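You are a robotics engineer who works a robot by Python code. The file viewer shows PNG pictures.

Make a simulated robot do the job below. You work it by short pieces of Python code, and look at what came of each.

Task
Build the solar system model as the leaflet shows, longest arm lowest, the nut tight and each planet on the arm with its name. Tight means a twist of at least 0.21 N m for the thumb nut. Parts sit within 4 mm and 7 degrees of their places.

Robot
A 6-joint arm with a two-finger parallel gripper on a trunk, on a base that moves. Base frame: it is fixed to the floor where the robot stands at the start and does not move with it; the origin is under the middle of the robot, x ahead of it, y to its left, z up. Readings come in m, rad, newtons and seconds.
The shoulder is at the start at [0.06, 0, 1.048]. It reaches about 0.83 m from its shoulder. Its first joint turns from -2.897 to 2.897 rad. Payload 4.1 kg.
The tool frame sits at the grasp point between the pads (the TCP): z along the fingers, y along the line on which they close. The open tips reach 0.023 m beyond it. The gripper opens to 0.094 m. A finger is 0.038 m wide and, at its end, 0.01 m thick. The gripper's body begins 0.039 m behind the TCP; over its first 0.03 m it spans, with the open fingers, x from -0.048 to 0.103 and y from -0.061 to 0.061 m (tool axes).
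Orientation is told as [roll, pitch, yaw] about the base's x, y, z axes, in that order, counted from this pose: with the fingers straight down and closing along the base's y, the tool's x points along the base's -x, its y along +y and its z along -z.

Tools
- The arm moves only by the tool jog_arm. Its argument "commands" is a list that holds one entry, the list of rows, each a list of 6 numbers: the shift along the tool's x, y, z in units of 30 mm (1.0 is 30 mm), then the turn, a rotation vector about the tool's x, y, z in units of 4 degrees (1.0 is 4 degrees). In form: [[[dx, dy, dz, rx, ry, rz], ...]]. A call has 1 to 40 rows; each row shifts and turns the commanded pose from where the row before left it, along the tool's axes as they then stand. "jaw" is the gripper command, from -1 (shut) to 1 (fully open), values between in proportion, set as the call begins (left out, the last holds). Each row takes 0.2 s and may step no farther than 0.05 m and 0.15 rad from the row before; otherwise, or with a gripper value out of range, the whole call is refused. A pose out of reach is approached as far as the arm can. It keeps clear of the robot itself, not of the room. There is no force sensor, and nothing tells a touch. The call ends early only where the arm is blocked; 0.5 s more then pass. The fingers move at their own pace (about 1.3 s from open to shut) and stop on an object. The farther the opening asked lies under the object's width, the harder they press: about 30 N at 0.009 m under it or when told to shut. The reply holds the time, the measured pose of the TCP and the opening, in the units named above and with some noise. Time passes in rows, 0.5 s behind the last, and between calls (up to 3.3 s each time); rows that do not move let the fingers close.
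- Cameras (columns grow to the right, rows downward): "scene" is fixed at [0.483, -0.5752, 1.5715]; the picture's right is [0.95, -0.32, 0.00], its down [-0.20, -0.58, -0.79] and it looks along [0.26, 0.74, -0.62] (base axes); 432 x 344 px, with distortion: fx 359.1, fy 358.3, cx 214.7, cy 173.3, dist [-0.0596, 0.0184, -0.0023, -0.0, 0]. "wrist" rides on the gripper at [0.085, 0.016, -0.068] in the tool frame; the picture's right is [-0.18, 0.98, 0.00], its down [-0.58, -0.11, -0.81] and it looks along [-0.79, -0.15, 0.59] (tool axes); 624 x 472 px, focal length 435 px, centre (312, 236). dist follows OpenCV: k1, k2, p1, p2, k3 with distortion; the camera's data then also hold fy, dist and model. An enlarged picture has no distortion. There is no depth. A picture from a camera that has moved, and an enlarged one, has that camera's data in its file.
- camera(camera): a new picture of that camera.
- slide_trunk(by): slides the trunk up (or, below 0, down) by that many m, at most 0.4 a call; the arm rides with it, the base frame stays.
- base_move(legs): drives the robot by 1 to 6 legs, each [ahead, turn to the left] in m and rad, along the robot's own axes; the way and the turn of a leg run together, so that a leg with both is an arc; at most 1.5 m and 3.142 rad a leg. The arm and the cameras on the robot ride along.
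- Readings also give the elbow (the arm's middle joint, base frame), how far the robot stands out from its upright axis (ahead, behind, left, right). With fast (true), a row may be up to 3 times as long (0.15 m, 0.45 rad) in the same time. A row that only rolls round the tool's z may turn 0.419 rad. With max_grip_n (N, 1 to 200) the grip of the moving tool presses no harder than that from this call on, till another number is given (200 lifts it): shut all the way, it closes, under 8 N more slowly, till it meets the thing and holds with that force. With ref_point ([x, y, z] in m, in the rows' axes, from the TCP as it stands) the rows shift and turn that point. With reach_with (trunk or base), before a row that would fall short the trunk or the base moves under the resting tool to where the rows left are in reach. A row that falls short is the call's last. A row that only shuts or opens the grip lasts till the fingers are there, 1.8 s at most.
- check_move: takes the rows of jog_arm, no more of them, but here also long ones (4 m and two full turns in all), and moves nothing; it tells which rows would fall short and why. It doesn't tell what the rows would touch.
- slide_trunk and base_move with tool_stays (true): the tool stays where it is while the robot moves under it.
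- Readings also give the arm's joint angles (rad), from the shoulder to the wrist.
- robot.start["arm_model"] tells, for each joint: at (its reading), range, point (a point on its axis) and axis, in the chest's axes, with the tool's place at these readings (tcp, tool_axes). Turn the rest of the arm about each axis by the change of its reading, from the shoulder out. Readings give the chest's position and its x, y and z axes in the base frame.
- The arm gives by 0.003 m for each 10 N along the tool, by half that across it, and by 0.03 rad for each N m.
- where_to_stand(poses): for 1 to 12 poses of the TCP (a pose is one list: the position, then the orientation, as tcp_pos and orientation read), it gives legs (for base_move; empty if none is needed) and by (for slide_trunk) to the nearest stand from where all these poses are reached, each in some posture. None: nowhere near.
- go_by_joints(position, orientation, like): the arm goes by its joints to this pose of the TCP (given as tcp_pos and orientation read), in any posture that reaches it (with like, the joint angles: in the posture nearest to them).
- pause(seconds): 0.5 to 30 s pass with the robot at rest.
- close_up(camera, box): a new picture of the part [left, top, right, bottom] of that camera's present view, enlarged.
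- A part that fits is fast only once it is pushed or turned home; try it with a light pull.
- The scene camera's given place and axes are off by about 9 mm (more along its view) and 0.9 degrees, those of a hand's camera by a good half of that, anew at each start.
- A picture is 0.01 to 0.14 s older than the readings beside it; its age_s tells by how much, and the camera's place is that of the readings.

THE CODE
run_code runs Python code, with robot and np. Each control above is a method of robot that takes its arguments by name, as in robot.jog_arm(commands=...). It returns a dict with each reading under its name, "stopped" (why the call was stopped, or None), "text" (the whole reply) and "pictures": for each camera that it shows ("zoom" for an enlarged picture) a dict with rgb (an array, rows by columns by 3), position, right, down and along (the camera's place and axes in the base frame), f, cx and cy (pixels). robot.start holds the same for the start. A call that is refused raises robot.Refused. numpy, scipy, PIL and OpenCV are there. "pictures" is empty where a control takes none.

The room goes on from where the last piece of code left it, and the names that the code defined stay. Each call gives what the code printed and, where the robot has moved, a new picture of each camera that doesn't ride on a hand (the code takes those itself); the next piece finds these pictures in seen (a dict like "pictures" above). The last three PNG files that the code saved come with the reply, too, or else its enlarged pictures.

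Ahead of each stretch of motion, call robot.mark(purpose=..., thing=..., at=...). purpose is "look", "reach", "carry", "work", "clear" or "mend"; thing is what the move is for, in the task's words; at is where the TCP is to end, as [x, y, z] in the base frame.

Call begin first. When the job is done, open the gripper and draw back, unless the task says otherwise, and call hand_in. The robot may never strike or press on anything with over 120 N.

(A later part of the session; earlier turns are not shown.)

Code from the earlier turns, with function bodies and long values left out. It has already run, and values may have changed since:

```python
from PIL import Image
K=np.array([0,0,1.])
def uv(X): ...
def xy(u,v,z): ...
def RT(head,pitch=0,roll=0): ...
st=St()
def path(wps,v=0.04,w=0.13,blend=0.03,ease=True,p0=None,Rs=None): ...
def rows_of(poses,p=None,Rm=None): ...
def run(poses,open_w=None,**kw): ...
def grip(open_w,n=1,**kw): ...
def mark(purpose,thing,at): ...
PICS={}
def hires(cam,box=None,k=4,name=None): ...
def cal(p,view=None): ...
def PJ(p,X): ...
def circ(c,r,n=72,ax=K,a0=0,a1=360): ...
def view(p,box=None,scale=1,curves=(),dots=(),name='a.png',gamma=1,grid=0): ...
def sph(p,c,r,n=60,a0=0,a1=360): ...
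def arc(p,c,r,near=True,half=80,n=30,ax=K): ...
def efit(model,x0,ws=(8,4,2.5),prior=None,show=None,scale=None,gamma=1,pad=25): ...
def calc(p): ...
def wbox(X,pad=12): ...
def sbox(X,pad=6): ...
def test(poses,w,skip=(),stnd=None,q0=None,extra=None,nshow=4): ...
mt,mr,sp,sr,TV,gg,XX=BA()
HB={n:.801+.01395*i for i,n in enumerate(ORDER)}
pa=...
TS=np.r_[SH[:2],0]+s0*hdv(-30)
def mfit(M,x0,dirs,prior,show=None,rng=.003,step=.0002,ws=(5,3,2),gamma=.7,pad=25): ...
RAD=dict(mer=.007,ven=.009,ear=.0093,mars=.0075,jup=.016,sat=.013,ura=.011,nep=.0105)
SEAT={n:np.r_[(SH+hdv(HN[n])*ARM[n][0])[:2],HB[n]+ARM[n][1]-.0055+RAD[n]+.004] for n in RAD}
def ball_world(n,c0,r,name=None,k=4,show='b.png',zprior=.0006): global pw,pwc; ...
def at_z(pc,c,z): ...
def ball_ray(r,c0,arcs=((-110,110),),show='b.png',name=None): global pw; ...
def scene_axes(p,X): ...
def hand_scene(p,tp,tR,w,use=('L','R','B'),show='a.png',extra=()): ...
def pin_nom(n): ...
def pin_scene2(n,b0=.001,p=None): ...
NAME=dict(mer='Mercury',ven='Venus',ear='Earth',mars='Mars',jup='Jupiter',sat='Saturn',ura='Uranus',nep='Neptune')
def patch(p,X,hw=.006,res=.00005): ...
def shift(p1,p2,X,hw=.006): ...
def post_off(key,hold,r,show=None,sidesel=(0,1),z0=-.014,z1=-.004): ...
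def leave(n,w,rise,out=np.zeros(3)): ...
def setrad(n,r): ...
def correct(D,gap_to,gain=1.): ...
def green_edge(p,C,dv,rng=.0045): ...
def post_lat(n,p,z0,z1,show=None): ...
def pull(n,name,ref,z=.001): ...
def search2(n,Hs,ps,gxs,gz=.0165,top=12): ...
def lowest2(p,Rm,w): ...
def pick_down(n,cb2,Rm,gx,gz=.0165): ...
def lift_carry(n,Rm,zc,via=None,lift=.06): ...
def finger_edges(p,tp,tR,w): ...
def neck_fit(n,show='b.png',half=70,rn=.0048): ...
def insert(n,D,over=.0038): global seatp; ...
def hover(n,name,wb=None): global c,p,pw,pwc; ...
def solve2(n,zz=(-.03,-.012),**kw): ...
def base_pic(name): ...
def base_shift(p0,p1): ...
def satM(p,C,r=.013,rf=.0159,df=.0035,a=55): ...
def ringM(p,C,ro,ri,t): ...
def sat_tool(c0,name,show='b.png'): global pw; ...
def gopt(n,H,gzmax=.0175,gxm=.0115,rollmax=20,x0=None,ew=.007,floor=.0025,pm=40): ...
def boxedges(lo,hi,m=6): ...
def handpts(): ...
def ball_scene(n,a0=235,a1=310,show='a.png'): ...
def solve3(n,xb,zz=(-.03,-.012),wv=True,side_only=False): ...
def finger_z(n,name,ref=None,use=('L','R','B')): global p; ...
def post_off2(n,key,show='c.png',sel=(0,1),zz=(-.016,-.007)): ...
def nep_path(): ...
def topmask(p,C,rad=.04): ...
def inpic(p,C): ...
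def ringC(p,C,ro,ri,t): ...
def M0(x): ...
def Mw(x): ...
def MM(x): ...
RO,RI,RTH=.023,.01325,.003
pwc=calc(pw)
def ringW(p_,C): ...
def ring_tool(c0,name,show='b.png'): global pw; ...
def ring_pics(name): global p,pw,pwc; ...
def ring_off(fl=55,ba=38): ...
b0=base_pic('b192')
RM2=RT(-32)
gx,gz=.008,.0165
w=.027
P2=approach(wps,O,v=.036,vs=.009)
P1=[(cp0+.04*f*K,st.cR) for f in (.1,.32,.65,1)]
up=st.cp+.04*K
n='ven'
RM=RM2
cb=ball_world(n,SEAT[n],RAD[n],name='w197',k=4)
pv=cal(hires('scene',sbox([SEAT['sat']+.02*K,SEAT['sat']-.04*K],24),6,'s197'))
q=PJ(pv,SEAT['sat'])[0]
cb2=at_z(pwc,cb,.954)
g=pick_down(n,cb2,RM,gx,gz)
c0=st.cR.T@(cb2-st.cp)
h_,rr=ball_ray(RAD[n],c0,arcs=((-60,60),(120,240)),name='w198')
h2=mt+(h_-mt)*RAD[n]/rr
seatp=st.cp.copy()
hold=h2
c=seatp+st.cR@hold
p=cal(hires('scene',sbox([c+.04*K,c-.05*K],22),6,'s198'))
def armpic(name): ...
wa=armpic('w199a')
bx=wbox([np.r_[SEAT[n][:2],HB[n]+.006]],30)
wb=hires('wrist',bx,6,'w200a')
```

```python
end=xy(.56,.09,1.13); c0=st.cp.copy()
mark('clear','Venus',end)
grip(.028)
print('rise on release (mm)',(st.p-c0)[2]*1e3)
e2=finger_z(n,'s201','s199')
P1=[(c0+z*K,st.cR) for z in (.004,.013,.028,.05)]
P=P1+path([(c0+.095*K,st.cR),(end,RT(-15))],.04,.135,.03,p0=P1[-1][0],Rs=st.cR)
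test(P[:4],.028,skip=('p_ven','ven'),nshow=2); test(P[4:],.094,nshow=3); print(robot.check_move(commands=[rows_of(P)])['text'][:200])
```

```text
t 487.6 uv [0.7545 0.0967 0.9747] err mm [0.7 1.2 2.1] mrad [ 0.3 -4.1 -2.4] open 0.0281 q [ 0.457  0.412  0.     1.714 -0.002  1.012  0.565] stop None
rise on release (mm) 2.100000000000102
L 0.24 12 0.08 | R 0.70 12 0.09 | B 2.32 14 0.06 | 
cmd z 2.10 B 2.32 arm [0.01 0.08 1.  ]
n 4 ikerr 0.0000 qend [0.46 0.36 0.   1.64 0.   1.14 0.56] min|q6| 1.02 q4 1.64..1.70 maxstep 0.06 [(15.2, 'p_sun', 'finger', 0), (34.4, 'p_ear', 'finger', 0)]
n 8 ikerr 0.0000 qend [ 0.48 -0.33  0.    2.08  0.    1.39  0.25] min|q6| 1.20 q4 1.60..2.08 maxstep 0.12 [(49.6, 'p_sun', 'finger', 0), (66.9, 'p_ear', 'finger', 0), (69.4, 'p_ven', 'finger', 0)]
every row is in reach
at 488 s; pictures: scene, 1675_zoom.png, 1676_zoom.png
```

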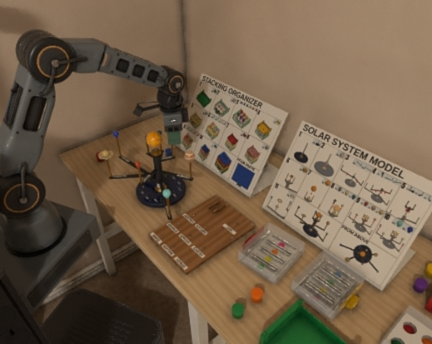

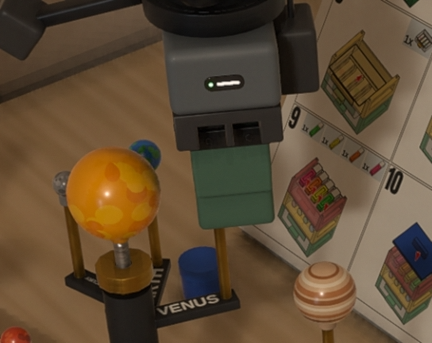

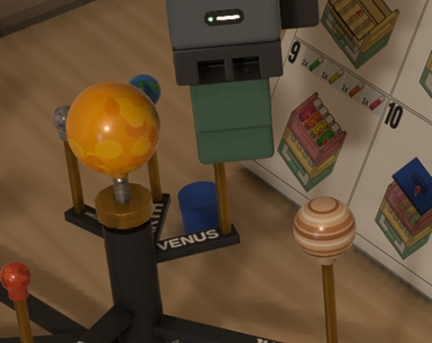

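```python
run(P[:4]); run(P[4:],.094)
pm=cal(hires('scene',[88,118,205,228],6,'s202')); view(pm,scale=1.6,gamma=.7,name='a.png')
Image.fromarray(hires('wrist',None,1,'w202f')['rgb']).save('b.png')
```

```text
t 488.9 uv [0.7551 0.0956 1.0236] err mm [1.4 0.  1. ] mrad [ 0.3 -4.1 -2.4] open 0.0281 q [ 0.457  0.354  0.     1.641 -0.002  1.143  0.565] stop None
 t 491.0 uv [0.5587 0.0893 1.1295] err mm [-1.3 -0.7 -0.5] mrad [ 0.1 -1.   1.8] open 0.094 q [ 0.475 -0.339  0.     2.094 -0.002  1.384  0.246] stop None
at 491 s; pictures: scene, a.png, b.png
```

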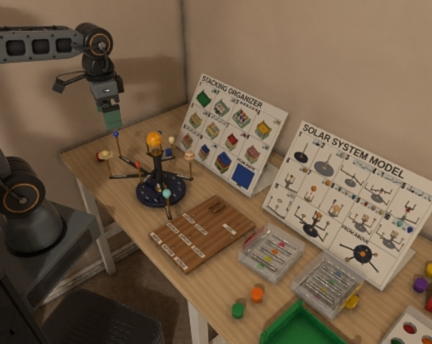

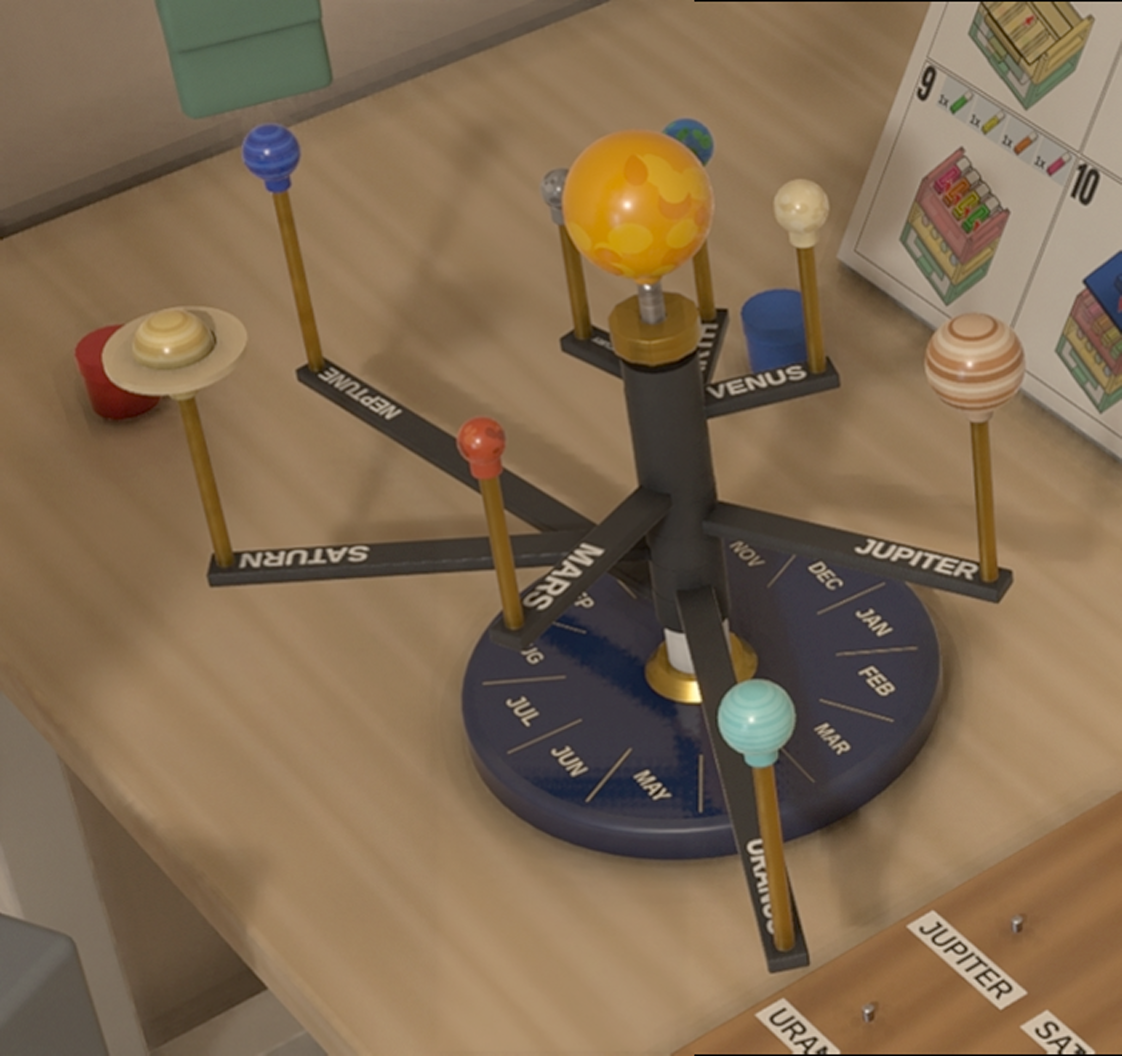

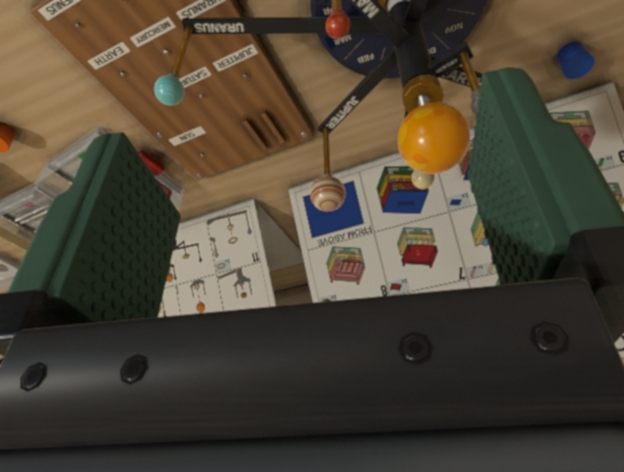

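```python
for m in('ven','mars','jup','ura','nep','sat'):
    l,upv=scene_axes(pm,SEAT[m]); a=60 if m=='sat' else 120
    x=mfit(lambda x:[(pm,sph(pm,SEAT[m]+x[0]*l+x[1]*upv,RAD[m],40,-a,a))],[0,0],[[1,0],[0,1]],(.004,.004),rng=.002,ws=(3,2))
    print(m,'centre off its seat (mm)',np.round(x*1e3,1),'post moved',round(1e3*(post_lat(m,pm,-.04,-.02)-post_lat(m,pa,-.04,-.02)),1))
NUT=np.r_[TS[:2],HB['mer']+.02]
ims=[]
for p_ in(pa,cal(PICS['s121']),pm):
    q=PJ(p_,NUT)[0]; ims.append(view(p_,[q[0]-40,q[1]-40,q[0]+40,q[1]+40],5,gamma=.7,name=None))
h=min(i.shape[0] for i in ims); Image.fromarray(np.hstack([i[:h] for i in ims])).save('a.png')
print('nut shift',np.round(shift(pa,pm,NUT-.004*K,.012),2),'base',base_shift(b0,base_pic('b203')))
s0=np.asarray(robot.start['pictures']['scene']['rgb']); s1=np.asarray(robot.camera(camera='scene')['pictures']['scene']['rgb'])
Image.fromarray(np.hstack([s0,s1])).resize((1728,688),Image.LANCZOS).save('b.png')
```

```text
ven centre off its seat (mm) [0.3 0.2] post moved 0.1
mars centre off its seat (mm) [-0.1 -0.1] post moved 0.2
jup centre off its seat (mm) [ 0.3 -0.1] post moved 0.3
ura centre off its seat (mm) [0.2 0.7] post moved 0.3
nep centre off its seat (mm) [0.3 0. ] post moved 0.7
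sat centre off its seat (mm) [-0.3  1.4] post moved 0.3
nut shift [-0.   -0.05  0.99] base [array([0., 0.]), array([0.01, 0.  ]), array([ 0.01, -0.  ]), array([0.01, 0.02])]
at 491 s; pictures: a.png, b.png
```

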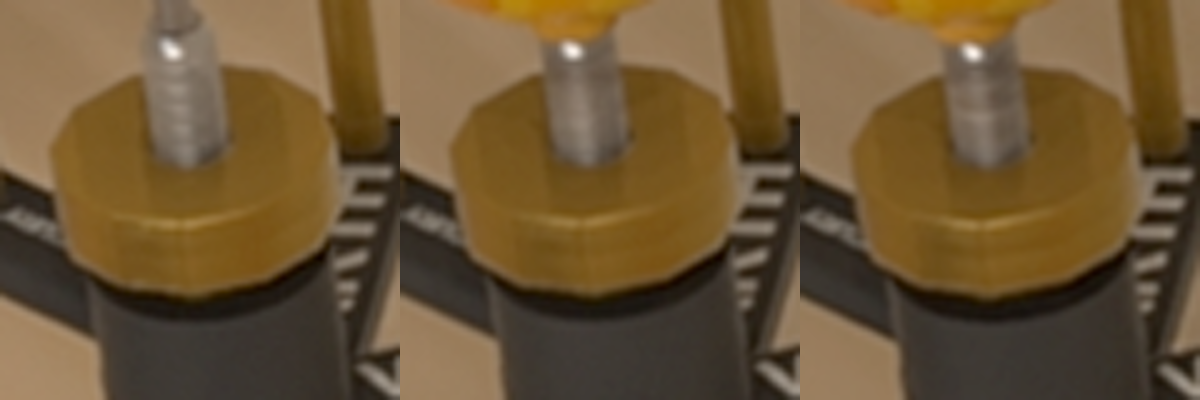

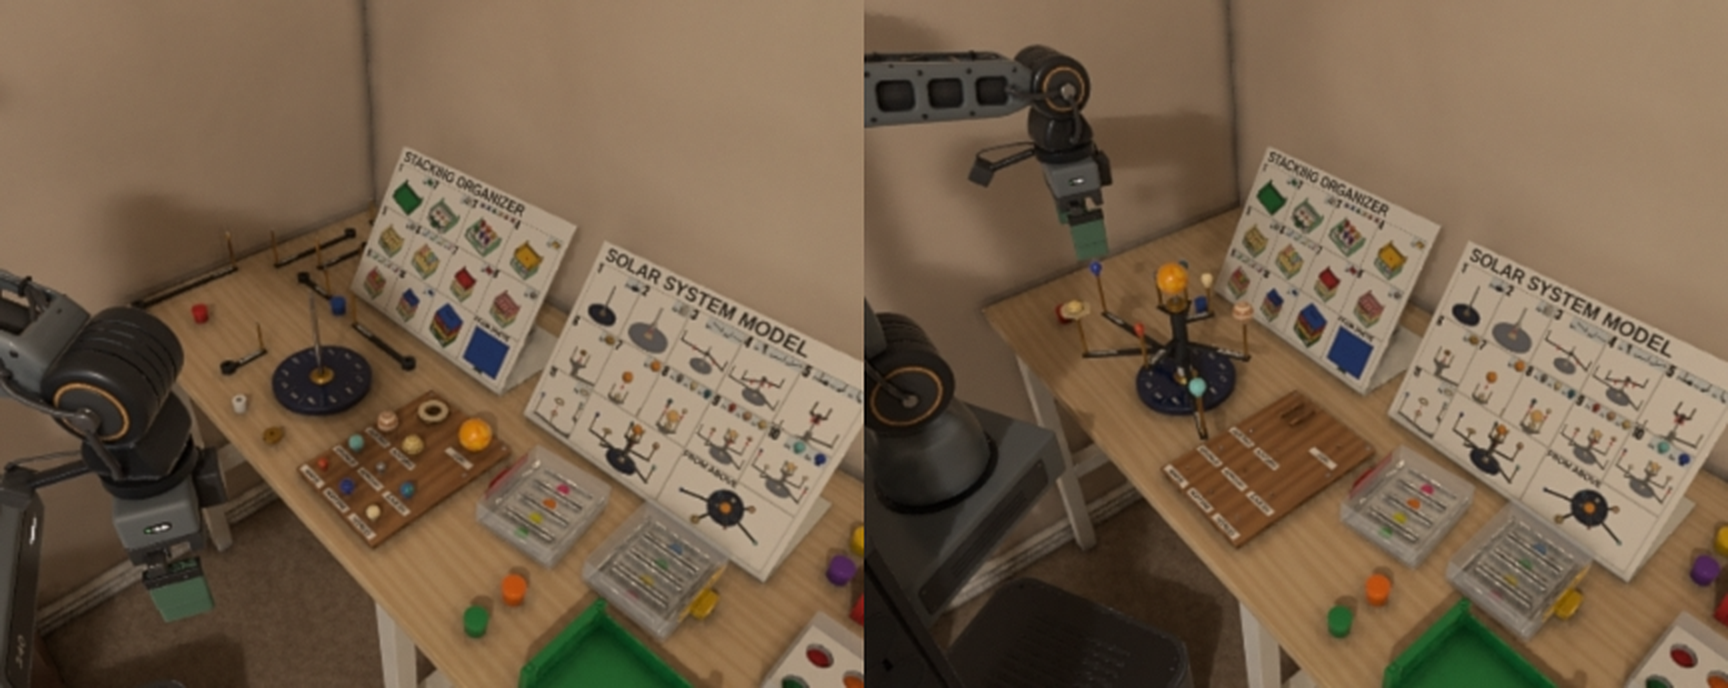

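```python
NB=SEAT['sat']-.017*K; ims=[]
for p_ in(cal(PICS['s191']),pm):
    q=PJ(p_,SEAT['sat'])[0]; ims.append(view(p_,[q[0]-55,q[1]-35,q[0]+55,q[1]+60],5.5,[arc(p_,NB,.0048,True,80,8),sph(p_,SEAT['sat'],.013,9,-60,60),circ(SEAT['sat']+.0015*K,RO,20)],gamma=.7,name=None))
h=min(i.shape[0] for i in ims); Image.fromarray(np.hstack([i[:h] for i in ims])).save('a.png')
```

```text
at 491 s; pictures: a.png
```

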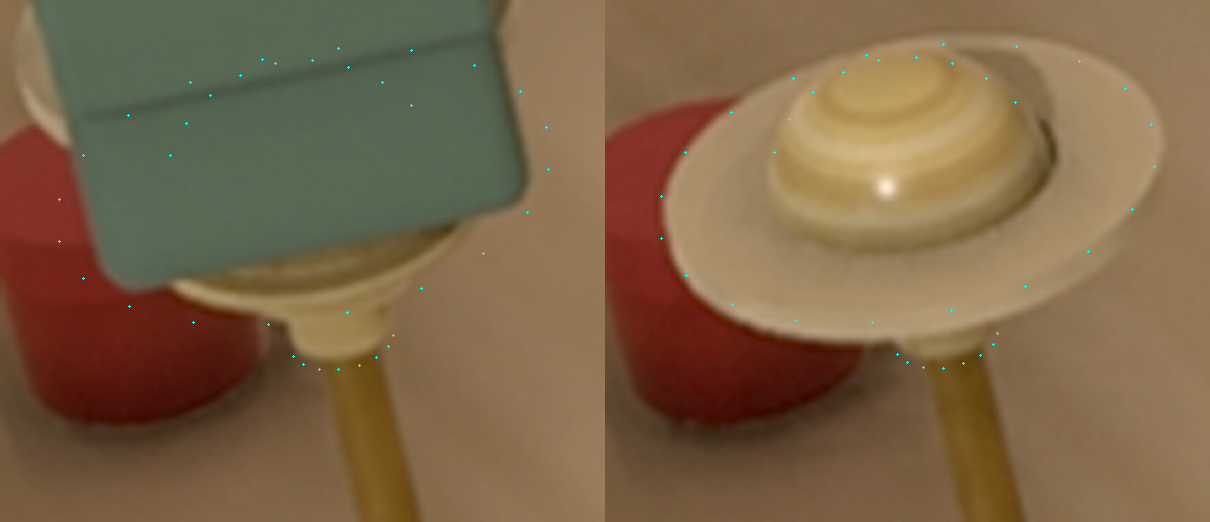

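Request:
hand_in()

```text
Handed in.
```

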